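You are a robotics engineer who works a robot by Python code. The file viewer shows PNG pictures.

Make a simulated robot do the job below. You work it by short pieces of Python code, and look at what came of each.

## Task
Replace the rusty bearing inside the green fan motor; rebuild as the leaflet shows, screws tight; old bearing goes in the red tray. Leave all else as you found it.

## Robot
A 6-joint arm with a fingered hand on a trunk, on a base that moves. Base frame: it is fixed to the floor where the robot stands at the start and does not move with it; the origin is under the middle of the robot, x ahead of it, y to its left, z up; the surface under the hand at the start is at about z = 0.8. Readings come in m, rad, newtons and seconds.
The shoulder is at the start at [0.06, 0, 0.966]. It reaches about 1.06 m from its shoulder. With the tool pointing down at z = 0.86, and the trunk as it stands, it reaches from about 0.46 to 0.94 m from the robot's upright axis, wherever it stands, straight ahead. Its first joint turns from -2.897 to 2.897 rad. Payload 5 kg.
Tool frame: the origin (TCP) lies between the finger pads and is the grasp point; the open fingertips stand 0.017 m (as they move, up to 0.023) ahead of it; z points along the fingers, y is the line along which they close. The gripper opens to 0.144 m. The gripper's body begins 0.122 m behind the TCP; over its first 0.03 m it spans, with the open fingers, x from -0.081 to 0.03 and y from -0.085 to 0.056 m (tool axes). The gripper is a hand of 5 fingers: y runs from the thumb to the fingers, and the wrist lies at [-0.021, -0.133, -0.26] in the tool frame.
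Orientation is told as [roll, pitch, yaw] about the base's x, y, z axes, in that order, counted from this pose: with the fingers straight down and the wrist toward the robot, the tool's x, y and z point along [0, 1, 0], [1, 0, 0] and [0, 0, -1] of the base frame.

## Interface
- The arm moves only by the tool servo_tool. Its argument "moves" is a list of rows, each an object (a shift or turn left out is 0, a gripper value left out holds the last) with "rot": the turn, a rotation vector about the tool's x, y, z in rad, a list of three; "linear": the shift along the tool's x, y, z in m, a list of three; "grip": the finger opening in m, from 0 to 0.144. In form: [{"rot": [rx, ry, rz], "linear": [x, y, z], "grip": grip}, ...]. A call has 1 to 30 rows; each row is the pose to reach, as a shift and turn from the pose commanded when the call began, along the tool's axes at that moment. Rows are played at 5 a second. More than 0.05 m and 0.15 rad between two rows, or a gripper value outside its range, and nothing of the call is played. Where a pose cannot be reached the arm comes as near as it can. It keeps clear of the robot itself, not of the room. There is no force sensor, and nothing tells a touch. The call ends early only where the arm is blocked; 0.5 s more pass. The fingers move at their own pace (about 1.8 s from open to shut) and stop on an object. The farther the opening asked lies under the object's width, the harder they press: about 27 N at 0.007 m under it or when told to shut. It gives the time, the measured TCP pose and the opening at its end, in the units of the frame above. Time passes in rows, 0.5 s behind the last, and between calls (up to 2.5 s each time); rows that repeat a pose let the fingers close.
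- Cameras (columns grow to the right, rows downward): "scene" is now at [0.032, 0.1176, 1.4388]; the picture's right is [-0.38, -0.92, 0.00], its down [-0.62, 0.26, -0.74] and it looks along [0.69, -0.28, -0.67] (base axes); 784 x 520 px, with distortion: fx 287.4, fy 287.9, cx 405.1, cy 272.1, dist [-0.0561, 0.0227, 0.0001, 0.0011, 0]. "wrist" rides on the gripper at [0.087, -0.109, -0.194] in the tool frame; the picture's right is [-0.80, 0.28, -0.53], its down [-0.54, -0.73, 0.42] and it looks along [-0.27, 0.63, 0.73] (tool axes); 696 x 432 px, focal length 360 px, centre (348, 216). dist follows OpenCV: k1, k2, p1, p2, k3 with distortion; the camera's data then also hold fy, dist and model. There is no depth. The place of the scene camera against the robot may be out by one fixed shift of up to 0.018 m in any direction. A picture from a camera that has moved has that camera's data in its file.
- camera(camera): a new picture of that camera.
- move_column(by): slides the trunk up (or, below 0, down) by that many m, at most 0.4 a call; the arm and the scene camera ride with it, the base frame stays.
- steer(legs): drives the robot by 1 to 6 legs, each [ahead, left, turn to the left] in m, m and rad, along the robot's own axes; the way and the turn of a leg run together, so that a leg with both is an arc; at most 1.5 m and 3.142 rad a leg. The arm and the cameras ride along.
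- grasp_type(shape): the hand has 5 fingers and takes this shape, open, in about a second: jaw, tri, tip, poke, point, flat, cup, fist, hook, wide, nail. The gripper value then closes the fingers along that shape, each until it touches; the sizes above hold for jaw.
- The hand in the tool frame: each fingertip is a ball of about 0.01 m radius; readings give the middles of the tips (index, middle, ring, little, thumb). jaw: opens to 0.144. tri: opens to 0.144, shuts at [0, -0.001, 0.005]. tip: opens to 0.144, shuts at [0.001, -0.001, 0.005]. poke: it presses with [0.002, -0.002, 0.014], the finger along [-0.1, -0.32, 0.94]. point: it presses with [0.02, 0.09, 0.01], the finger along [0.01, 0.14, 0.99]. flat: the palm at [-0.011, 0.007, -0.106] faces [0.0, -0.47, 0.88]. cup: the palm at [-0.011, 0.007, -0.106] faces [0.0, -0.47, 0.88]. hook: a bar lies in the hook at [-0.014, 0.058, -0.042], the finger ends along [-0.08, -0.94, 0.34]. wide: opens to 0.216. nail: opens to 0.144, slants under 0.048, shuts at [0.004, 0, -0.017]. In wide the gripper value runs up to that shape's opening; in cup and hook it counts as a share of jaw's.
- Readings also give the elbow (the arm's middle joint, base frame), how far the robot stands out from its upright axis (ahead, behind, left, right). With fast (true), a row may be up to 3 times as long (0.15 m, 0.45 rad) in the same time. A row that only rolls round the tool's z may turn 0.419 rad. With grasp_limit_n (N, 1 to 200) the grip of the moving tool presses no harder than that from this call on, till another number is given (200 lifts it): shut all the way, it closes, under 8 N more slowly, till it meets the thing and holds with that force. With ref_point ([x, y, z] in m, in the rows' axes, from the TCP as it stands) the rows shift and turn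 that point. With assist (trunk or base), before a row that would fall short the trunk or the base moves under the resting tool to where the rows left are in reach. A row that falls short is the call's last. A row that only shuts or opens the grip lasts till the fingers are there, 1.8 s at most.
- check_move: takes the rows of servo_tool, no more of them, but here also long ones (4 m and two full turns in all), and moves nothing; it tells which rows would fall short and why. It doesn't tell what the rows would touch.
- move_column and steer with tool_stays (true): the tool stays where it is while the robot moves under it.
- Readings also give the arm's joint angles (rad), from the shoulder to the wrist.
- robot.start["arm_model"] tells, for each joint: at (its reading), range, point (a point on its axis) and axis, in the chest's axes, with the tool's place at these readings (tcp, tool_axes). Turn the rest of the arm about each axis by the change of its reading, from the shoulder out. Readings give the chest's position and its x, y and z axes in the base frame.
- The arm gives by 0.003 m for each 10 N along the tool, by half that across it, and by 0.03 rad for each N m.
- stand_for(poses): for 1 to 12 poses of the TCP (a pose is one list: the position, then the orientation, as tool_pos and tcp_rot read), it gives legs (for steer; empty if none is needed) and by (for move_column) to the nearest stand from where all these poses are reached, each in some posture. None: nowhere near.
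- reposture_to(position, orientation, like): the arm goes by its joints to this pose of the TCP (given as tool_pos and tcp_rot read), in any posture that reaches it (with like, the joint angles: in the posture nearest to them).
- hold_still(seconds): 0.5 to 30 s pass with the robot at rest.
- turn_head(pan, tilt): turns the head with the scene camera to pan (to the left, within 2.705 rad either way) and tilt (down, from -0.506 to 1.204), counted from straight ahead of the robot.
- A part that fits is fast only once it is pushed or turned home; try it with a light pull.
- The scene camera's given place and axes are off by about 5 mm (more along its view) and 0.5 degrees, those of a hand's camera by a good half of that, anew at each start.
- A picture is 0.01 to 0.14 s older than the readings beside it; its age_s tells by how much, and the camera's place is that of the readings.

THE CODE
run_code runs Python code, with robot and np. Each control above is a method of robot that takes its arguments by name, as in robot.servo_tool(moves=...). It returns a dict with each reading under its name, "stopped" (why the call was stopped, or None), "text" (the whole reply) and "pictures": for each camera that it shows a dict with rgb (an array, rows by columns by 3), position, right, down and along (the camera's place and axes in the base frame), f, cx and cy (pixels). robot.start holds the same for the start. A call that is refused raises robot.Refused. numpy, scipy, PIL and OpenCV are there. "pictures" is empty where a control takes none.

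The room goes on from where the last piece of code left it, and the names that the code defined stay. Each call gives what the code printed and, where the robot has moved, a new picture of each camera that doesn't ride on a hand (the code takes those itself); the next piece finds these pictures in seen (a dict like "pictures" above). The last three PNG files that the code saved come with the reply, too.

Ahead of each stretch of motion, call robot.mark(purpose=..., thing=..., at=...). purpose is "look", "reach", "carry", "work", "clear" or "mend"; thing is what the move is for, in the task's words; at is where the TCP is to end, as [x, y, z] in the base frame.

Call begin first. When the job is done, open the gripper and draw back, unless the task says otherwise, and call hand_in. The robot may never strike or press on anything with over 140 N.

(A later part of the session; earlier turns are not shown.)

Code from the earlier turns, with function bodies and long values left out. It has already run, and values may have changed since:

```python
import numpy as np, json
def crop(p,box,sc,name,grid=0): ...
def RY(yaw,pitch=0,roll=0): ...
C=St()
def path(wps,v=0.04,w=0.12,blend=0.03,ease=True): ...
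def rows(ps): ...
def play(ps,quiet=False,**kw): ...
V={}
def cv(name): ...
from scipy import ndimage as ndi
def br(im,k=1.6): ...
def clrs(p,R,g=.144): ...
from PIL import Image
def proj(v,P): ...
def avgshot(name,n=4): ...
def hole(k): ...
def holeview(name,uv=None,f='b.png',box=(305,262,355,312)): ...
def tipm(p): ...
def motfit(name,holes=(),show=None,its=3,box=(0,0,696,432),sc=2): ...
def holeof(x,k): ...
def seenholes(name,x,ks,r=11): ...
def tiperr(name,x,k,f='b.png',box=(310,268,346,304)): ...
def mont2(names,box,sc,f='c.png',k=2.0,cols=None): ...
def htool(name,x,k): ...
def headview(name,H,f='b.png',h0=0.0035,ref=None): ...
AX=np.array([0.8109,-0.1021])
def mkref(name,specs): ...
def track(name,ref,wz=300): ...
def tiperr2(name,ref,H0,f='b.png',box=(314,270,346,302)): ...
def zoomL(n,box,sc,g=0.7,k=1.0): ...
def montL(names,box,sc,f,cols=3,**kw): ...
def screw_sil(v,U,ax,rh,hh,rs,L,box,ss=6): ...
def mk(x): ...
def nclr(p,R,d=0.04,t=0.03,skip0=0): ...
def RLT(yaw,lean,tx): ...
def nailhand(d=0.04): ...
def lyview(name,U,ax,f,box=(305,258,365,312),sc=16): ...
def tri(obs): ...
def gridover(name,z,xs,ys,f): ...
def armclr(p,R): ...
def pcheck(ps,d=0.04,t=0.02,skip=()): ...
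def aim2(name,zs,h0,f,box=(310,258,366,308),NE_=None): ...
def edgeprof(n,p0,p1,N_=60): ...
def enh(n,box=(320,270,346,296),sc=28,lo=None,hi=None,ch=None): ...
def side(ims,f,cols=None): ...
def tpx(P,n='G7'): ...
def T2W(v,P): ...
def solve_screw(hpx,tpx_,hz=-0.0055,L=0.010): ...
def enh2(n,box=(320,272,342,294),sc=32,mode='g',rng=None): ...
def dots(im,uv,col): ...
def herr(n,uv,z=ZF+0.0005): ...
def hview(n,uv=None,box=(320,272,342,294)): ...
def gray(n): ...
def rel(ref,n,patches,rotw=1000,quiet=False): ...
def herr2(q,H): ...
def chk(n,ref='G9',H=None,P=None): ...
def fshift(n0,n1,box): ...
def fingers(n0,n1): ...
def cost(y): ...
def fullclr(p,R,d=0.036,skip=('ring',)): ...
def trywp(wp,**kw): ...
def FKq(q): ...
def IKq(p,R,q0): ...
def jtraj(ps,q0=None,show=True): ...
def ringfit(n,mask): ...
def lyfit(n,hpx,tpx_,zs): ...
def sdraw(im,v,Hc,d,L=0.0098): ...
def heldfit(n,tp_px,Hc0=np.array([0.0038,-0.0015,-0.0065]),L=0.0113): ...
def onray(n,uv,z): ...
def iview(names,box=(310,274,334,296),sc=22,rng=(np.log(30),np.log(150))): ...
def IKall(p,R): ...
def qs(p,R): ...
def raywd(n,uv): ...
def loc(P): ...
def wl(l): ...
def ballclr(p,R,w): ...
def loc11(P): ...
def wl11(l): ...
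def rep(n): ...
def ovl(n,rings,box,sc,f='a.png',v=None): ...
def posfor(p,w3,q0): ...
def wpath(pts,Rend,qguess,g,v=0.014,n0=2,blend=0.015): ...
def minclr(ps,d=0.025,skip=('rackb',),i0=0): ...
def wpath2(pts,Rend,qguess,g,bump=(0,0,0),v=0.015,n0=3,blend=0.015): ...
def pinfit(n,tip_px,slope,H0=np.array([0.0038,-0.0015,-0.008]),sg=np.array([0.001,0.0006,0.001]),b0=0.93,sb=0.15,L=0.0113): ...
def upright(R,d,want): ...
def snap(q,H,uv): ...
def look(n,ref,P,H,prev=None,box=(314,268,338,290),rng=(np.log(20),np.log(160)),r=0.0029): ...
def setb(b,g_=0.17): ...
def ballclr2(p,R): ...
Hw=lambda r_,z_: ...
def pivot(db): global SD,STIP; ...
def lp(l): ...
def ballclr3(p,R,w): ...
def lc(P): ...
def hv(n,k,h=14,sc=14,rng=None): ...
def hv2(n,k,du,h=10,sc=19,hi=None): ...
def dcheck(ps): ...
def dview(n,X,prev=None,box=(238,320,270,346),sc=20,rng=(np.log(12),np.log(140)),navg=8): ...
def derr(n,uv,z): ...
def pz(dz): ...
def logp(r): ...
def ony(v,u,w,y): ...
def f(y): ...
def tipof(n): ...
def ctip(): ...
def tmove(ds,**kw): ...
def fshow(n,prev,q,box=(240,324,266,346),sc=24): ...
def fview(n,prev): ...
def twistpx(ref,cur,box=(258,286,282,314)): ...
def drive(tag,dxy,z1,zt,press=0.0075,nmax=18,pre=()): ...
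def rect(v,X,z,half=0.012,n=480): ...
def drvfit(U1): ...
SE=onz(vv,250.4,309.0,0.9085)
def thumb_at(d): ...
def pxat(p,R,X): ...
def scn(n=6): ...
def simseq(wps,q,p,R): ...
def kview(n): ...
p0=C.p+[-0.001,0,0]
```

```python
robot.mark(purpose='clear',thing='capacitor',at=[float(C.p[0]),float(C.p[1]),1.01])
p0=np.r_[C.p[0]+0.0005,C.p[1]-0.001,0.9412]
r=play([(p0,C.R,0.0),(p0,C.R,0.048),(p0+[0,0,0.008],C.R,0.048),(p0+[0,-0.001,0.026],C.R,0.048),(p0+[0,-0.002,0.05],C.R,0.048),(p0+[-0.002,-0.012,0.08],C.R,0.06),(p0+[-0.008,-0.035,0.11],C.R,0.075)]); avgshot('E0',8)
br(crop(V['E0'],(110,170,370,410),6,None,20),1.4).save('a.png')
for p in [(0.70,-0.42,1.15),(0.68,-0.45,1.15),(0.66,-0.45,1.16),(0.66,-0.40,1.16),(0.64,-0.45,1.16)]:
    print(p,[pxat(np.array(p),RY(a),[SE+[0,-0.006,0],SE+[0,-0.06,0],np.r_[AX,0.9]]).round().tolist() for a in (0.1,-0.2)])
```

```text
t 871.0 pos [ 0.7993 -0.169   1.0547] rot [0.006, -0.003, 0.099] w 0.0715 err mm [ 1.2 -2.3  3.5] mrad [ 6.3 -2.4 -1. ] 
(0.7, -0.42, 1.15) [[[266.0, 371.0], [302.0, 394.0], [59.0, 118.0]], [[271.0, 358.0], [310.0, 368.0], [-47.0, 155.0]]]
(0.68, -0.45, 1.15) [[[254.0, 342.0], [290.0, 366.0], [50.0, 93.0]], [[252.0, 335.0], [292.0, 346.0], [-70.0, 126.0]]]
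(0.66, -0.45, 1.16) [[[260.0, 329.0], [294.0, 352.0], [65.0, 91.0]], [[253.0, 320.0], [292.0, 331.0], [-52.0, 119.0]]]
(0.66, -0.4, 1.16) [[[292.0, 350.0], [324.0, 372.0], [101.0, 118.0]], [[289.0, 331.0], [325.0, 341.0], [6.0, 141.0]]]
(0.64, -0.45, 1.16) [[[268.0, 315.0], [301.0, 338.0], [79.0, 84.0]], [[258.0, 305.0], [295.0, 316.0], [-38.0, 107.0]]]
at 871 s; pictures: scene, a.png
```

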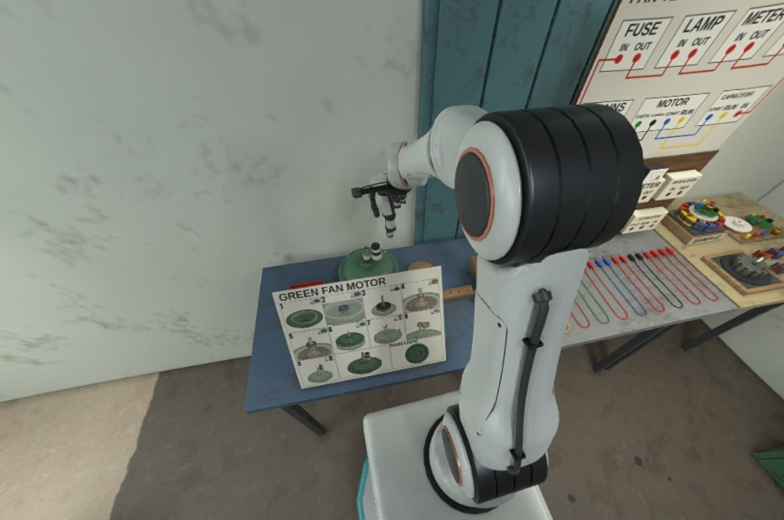

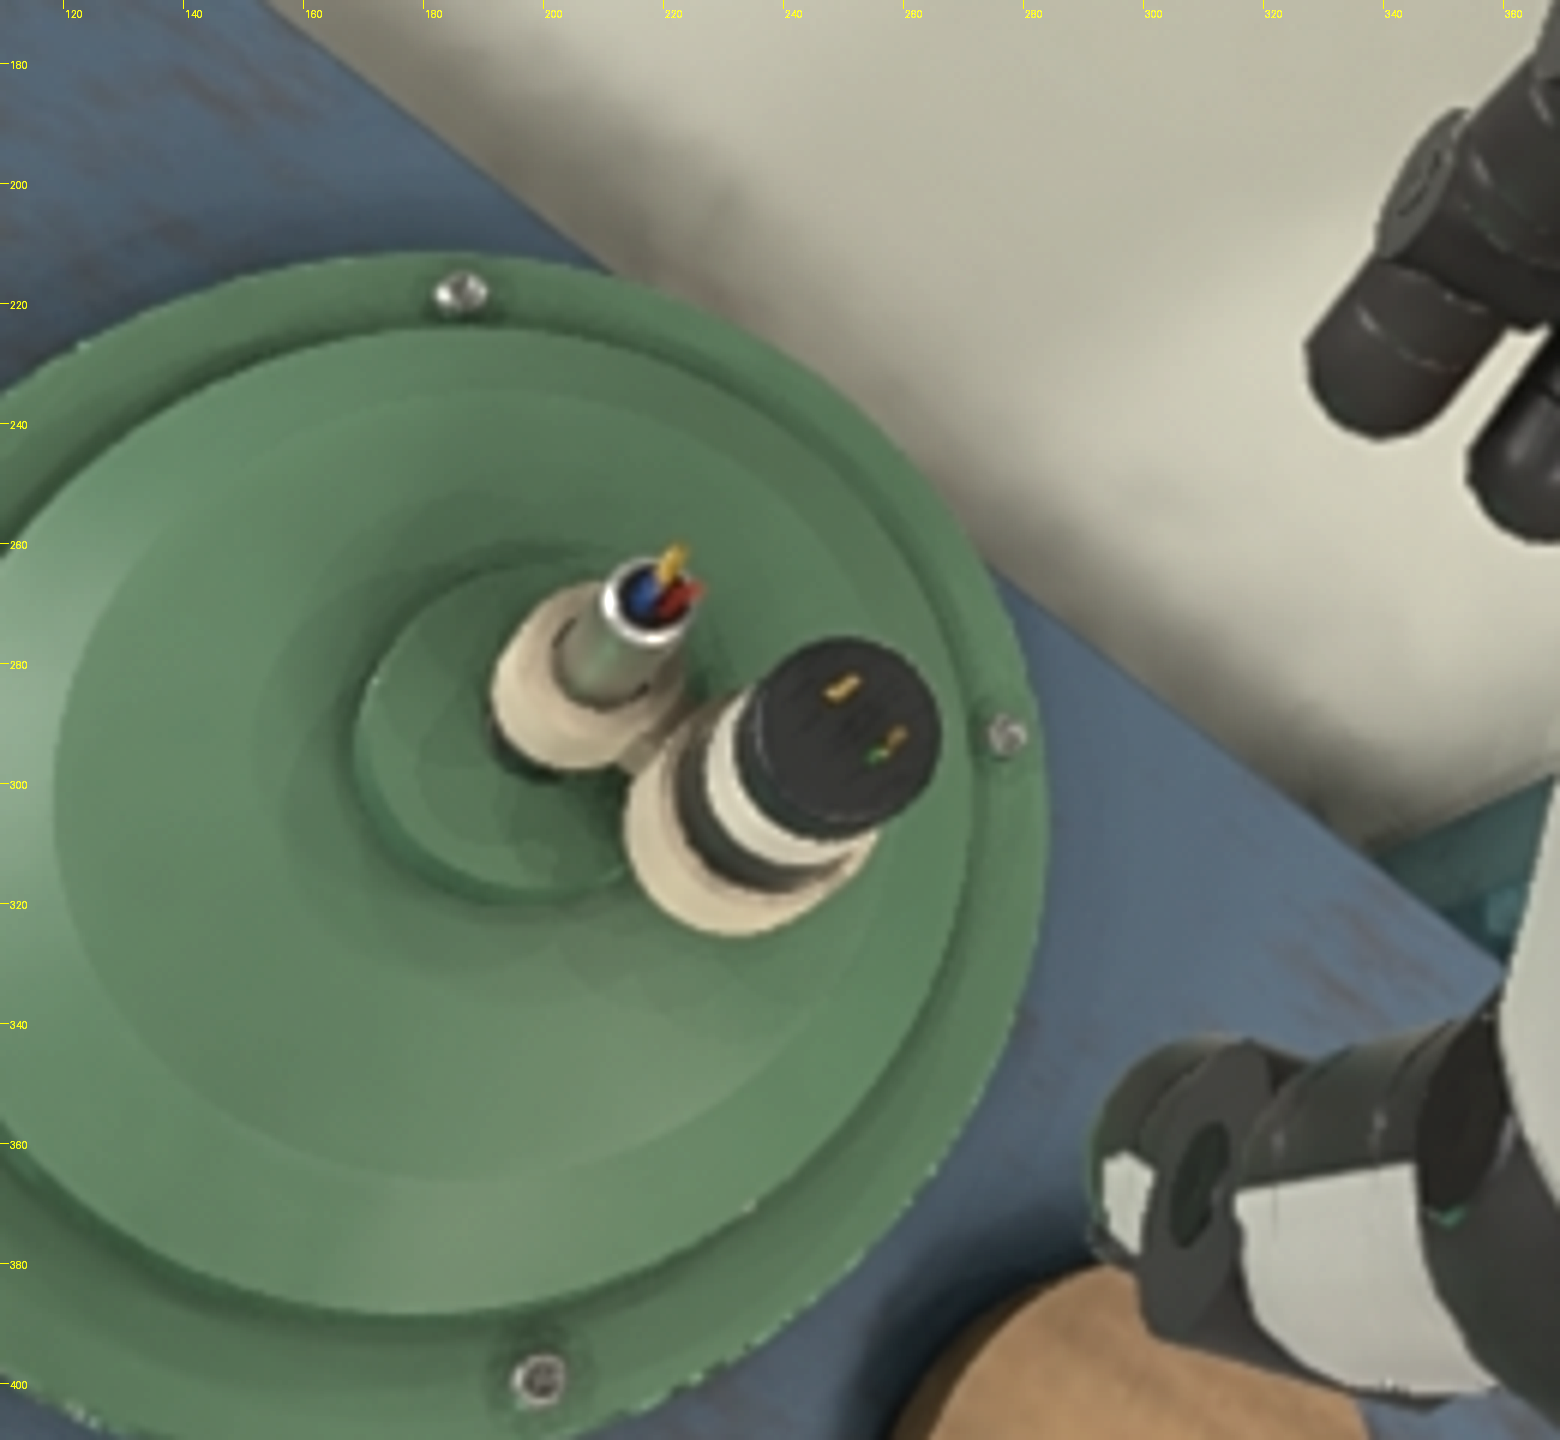

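```python
Pe=np.array([0.66,-0.45,1.16]); Re=RY(0.05)
wps=[([0.78,-0.27,1.11],RY(0.1),0.144),([0.72,-0.41,1.155],Re,0.144),(Pe,Re,0.144)]
ps=path(wps,0.035,0.08,0.03); cm={}
for p,R,g_ in ps:
    for k,v in clrs(p,R,0.144).items(): cm[k]=round(min(cm.get(k,9),v),3)
print(len(ps),{k:v for k,v in cm.items() if v<0.1}); jtraj(ps); print(robot.check_move(moves=rows(ps))['text'].split('\n')[0])
assert min(cm.values())>0.03
robot.mark(purpose='clear',thing='rebuilt fan motor',at=[float(v) for v in Pe])
r=play(ps); avgshot('E1',8); S9=scn(8)
br(crop(V['E1'],(0,0,696,432),2.5,None,50),1.3).save('a.png')
br(crop(V['E1'],(225,280,345,380),10,None,10),1.3).save('b.png')
crop(S9,(255,215,545,345),6,'c.png',20)
```

```text
12 {'wall': 0.08}
end [ 0.68  0.01  0.    1.91  0.35  0.93 -1.31] min|q5| 0.40 max step [0.07 0.03 0.   0.03 0.05 0.06 0.12] q4 range 0.1 0.35 q6 range -1.31 -0.38
every row is in reach
t 874.4 pos [ 0.6605 -0.4503  1.1614] rot [-0.003, -0.003, 0.049] w 0.1381 err mm [ 0.5 -0.3  1.4] mrad [-2.8 -3.1 -1. ]
at 876 s; pictures: scene, a.png, b.png, c.png
```

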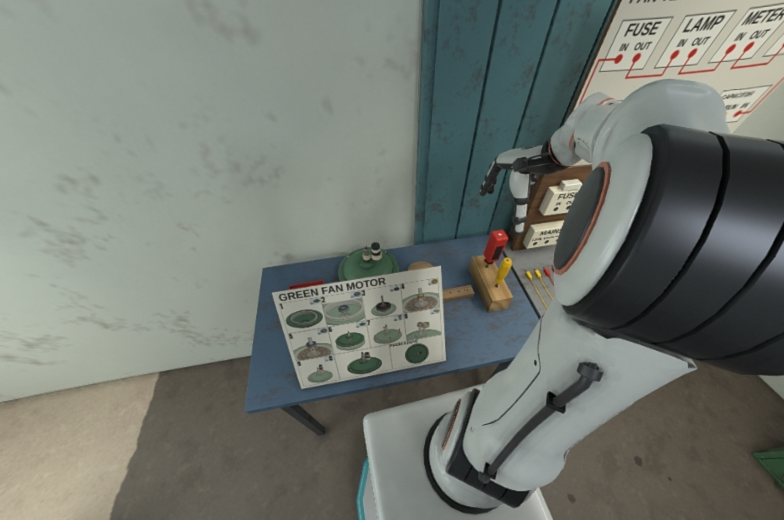

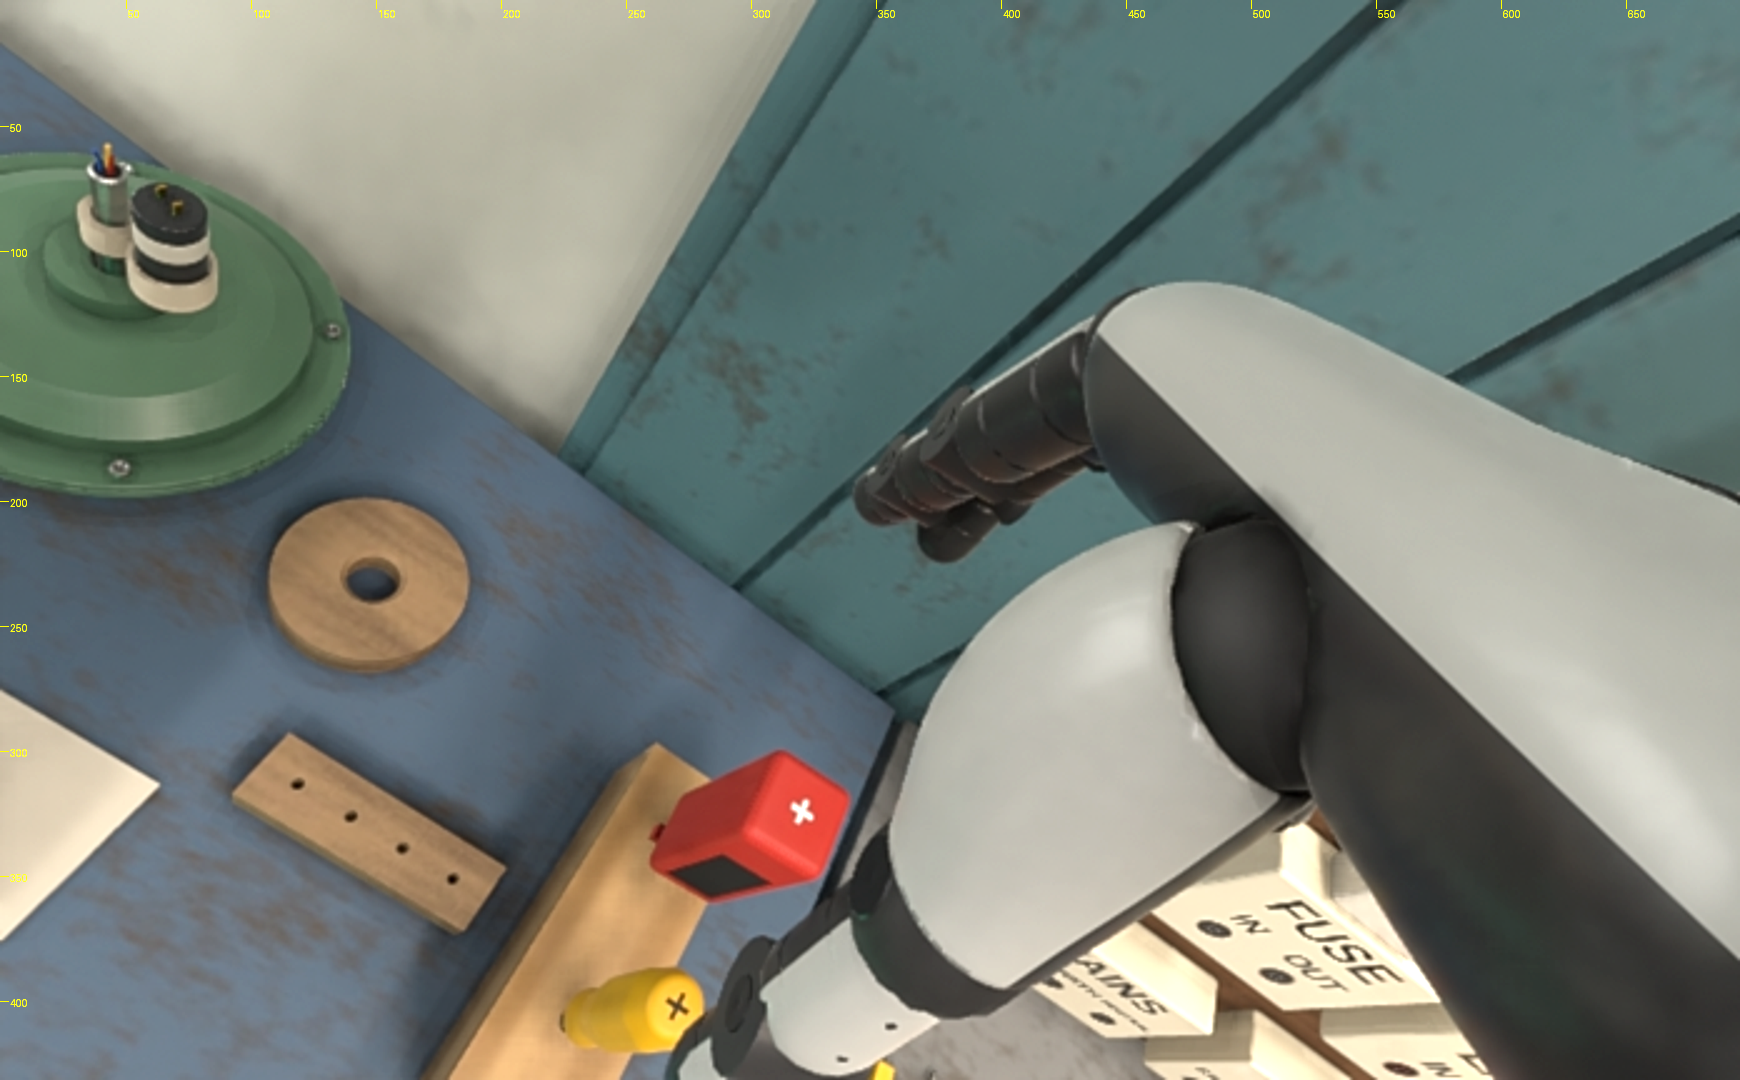

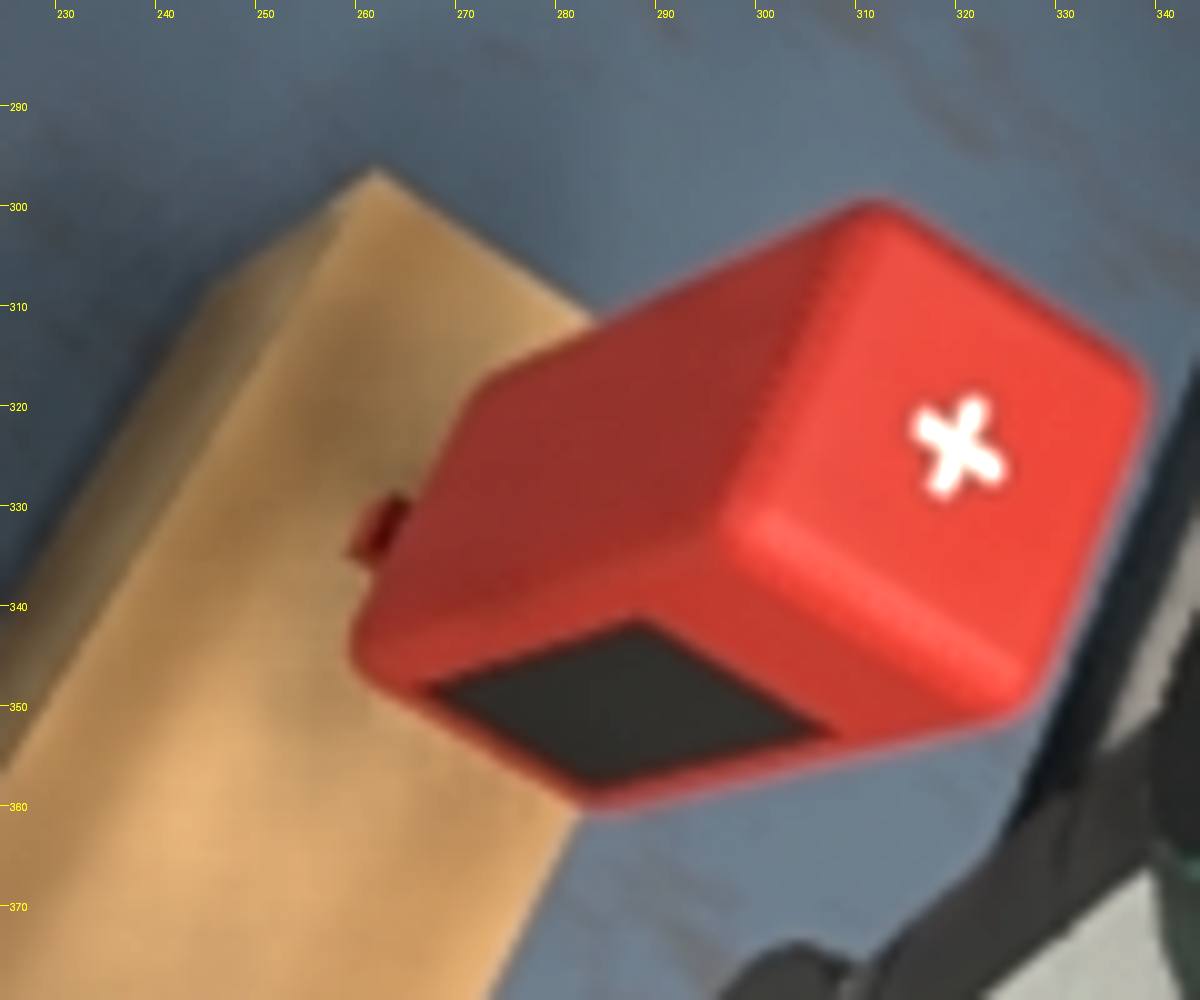

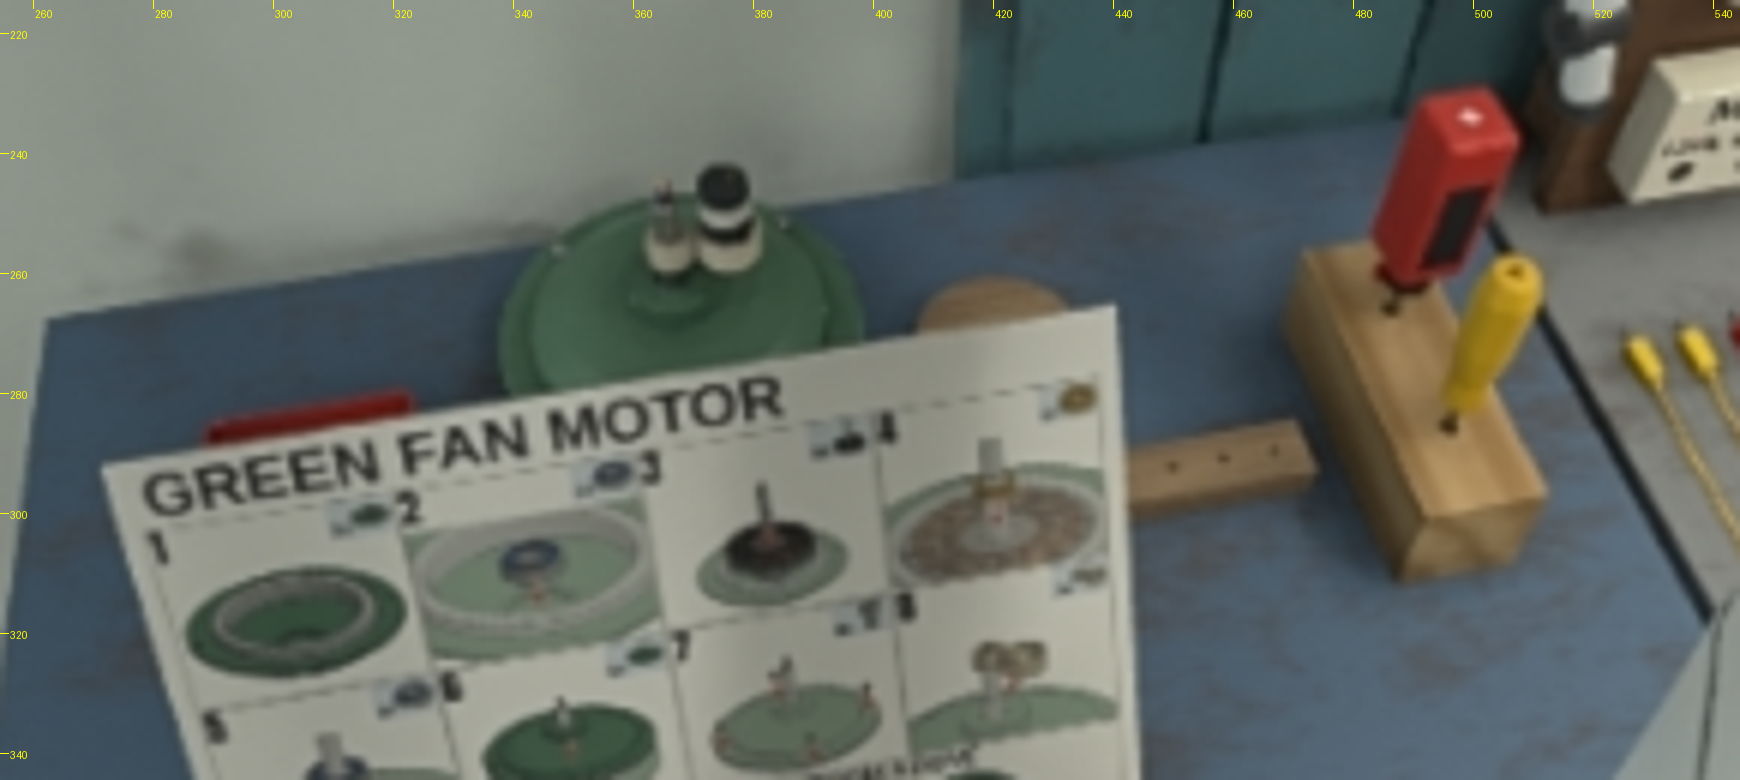

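```python
def ortho(v,z,x0=0.56,x1=0.95,y0=-0.56,y1=0.22,res=0.0009):
    xs=np.arange(x1,x0,-res); ys=np.arange(y1,y0,-res); A,B=np.meshgrid(xs,ys,indexing='ij'); P=np.c_[A.ravel(),B.ravel(),np.full(A.size,z)]; uv=proj(v,P)
    a=np.stack([ndi.map_coordinates(v['rgb'][...,k].astype(float),[uv[:,1],uv[:,0]],order=1,cval=0) for k in range(3)],1).reshape(len(xs),len(ys),3)
    return br(Image.fromarray(a.astype(np.uint8)),1.3)
side([ortho(cv(n),0.82) for n in ('W2','d0','E1','N0')],'a.png',2)
side([br(crop(V[n],(225,250,385,380),5.8,None,10),1.3) for n in ('d0','d1')],'b.png',2)
print(cv('d0')['tp'],cv('d1')['tp'])
```

```text
[ 0.6941 -0.497   1.085 ] [ 0.6981 -0.4974  1.0338]
at 876 s; pictures: a.png, b.png
```

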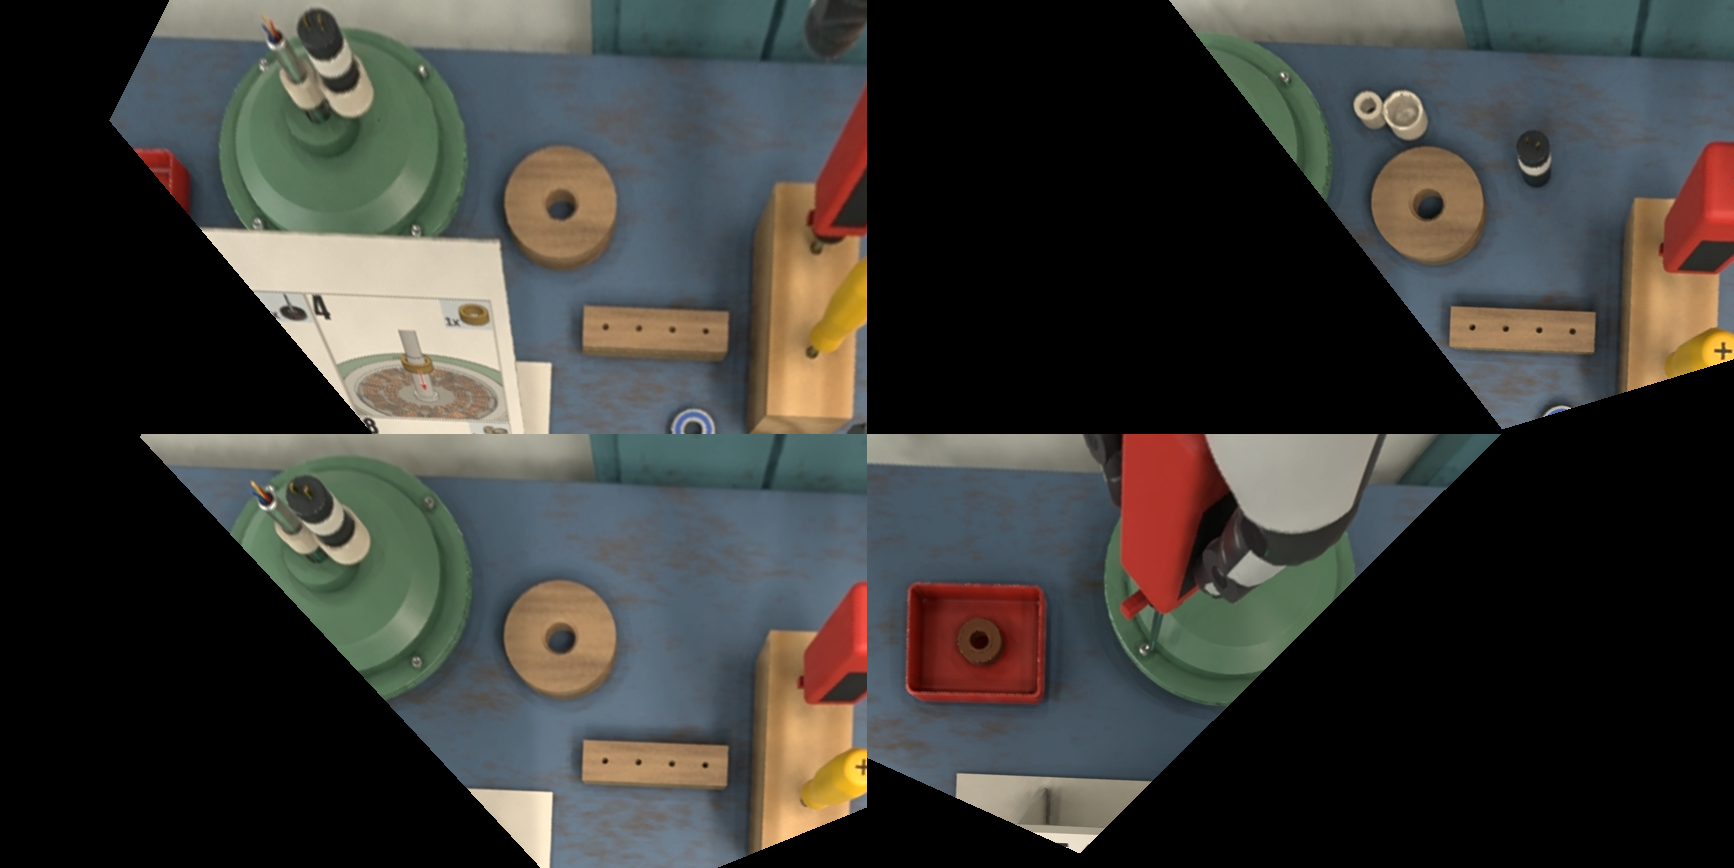

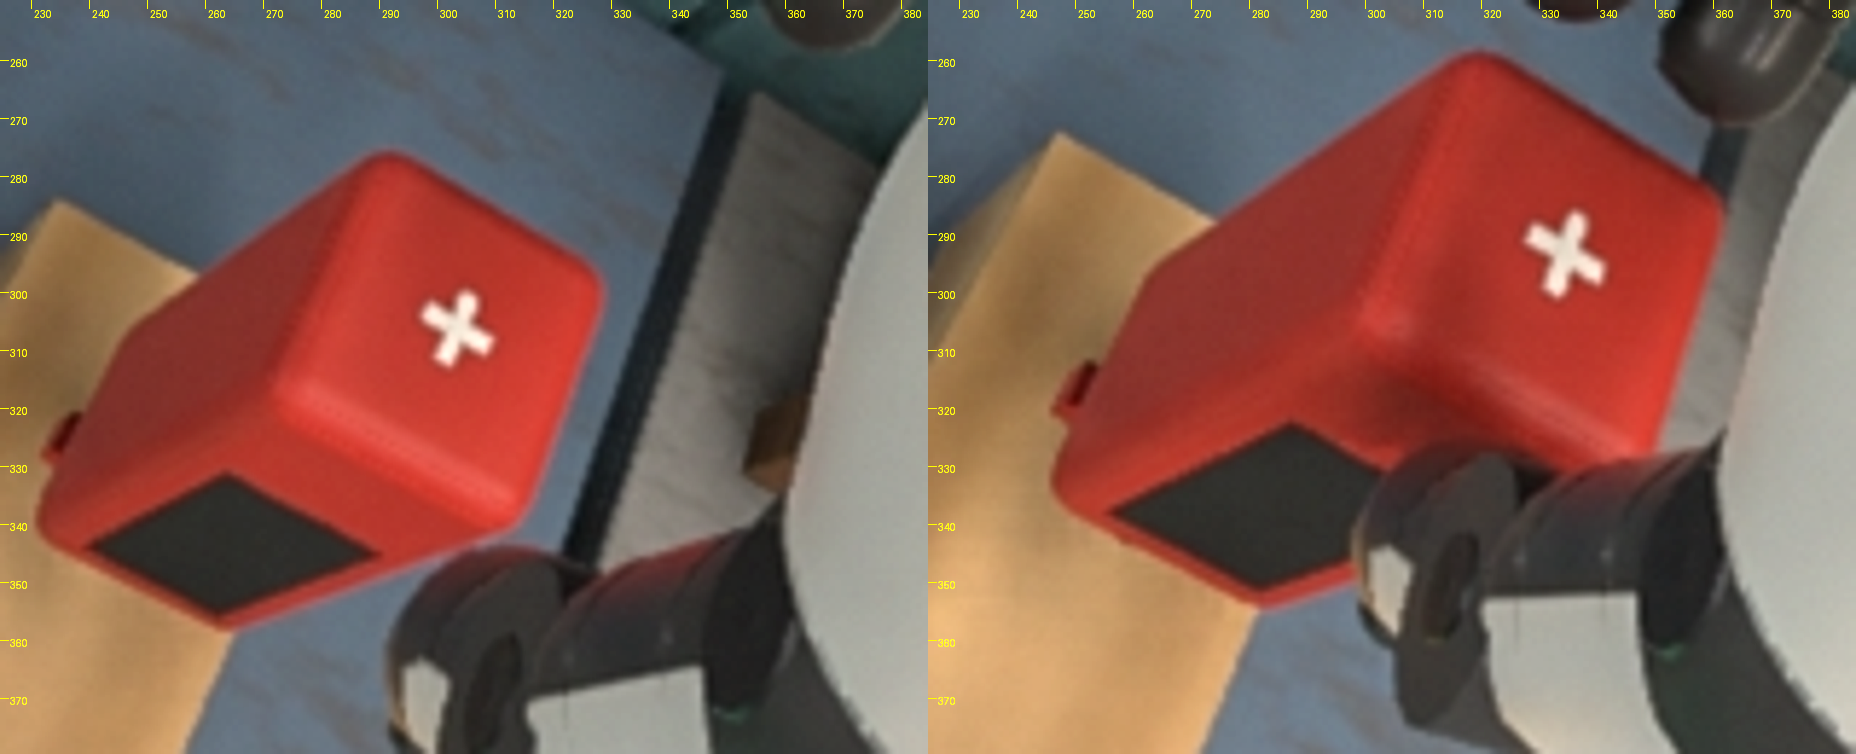

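Request:
hand_in()

```text
Handed in.
```

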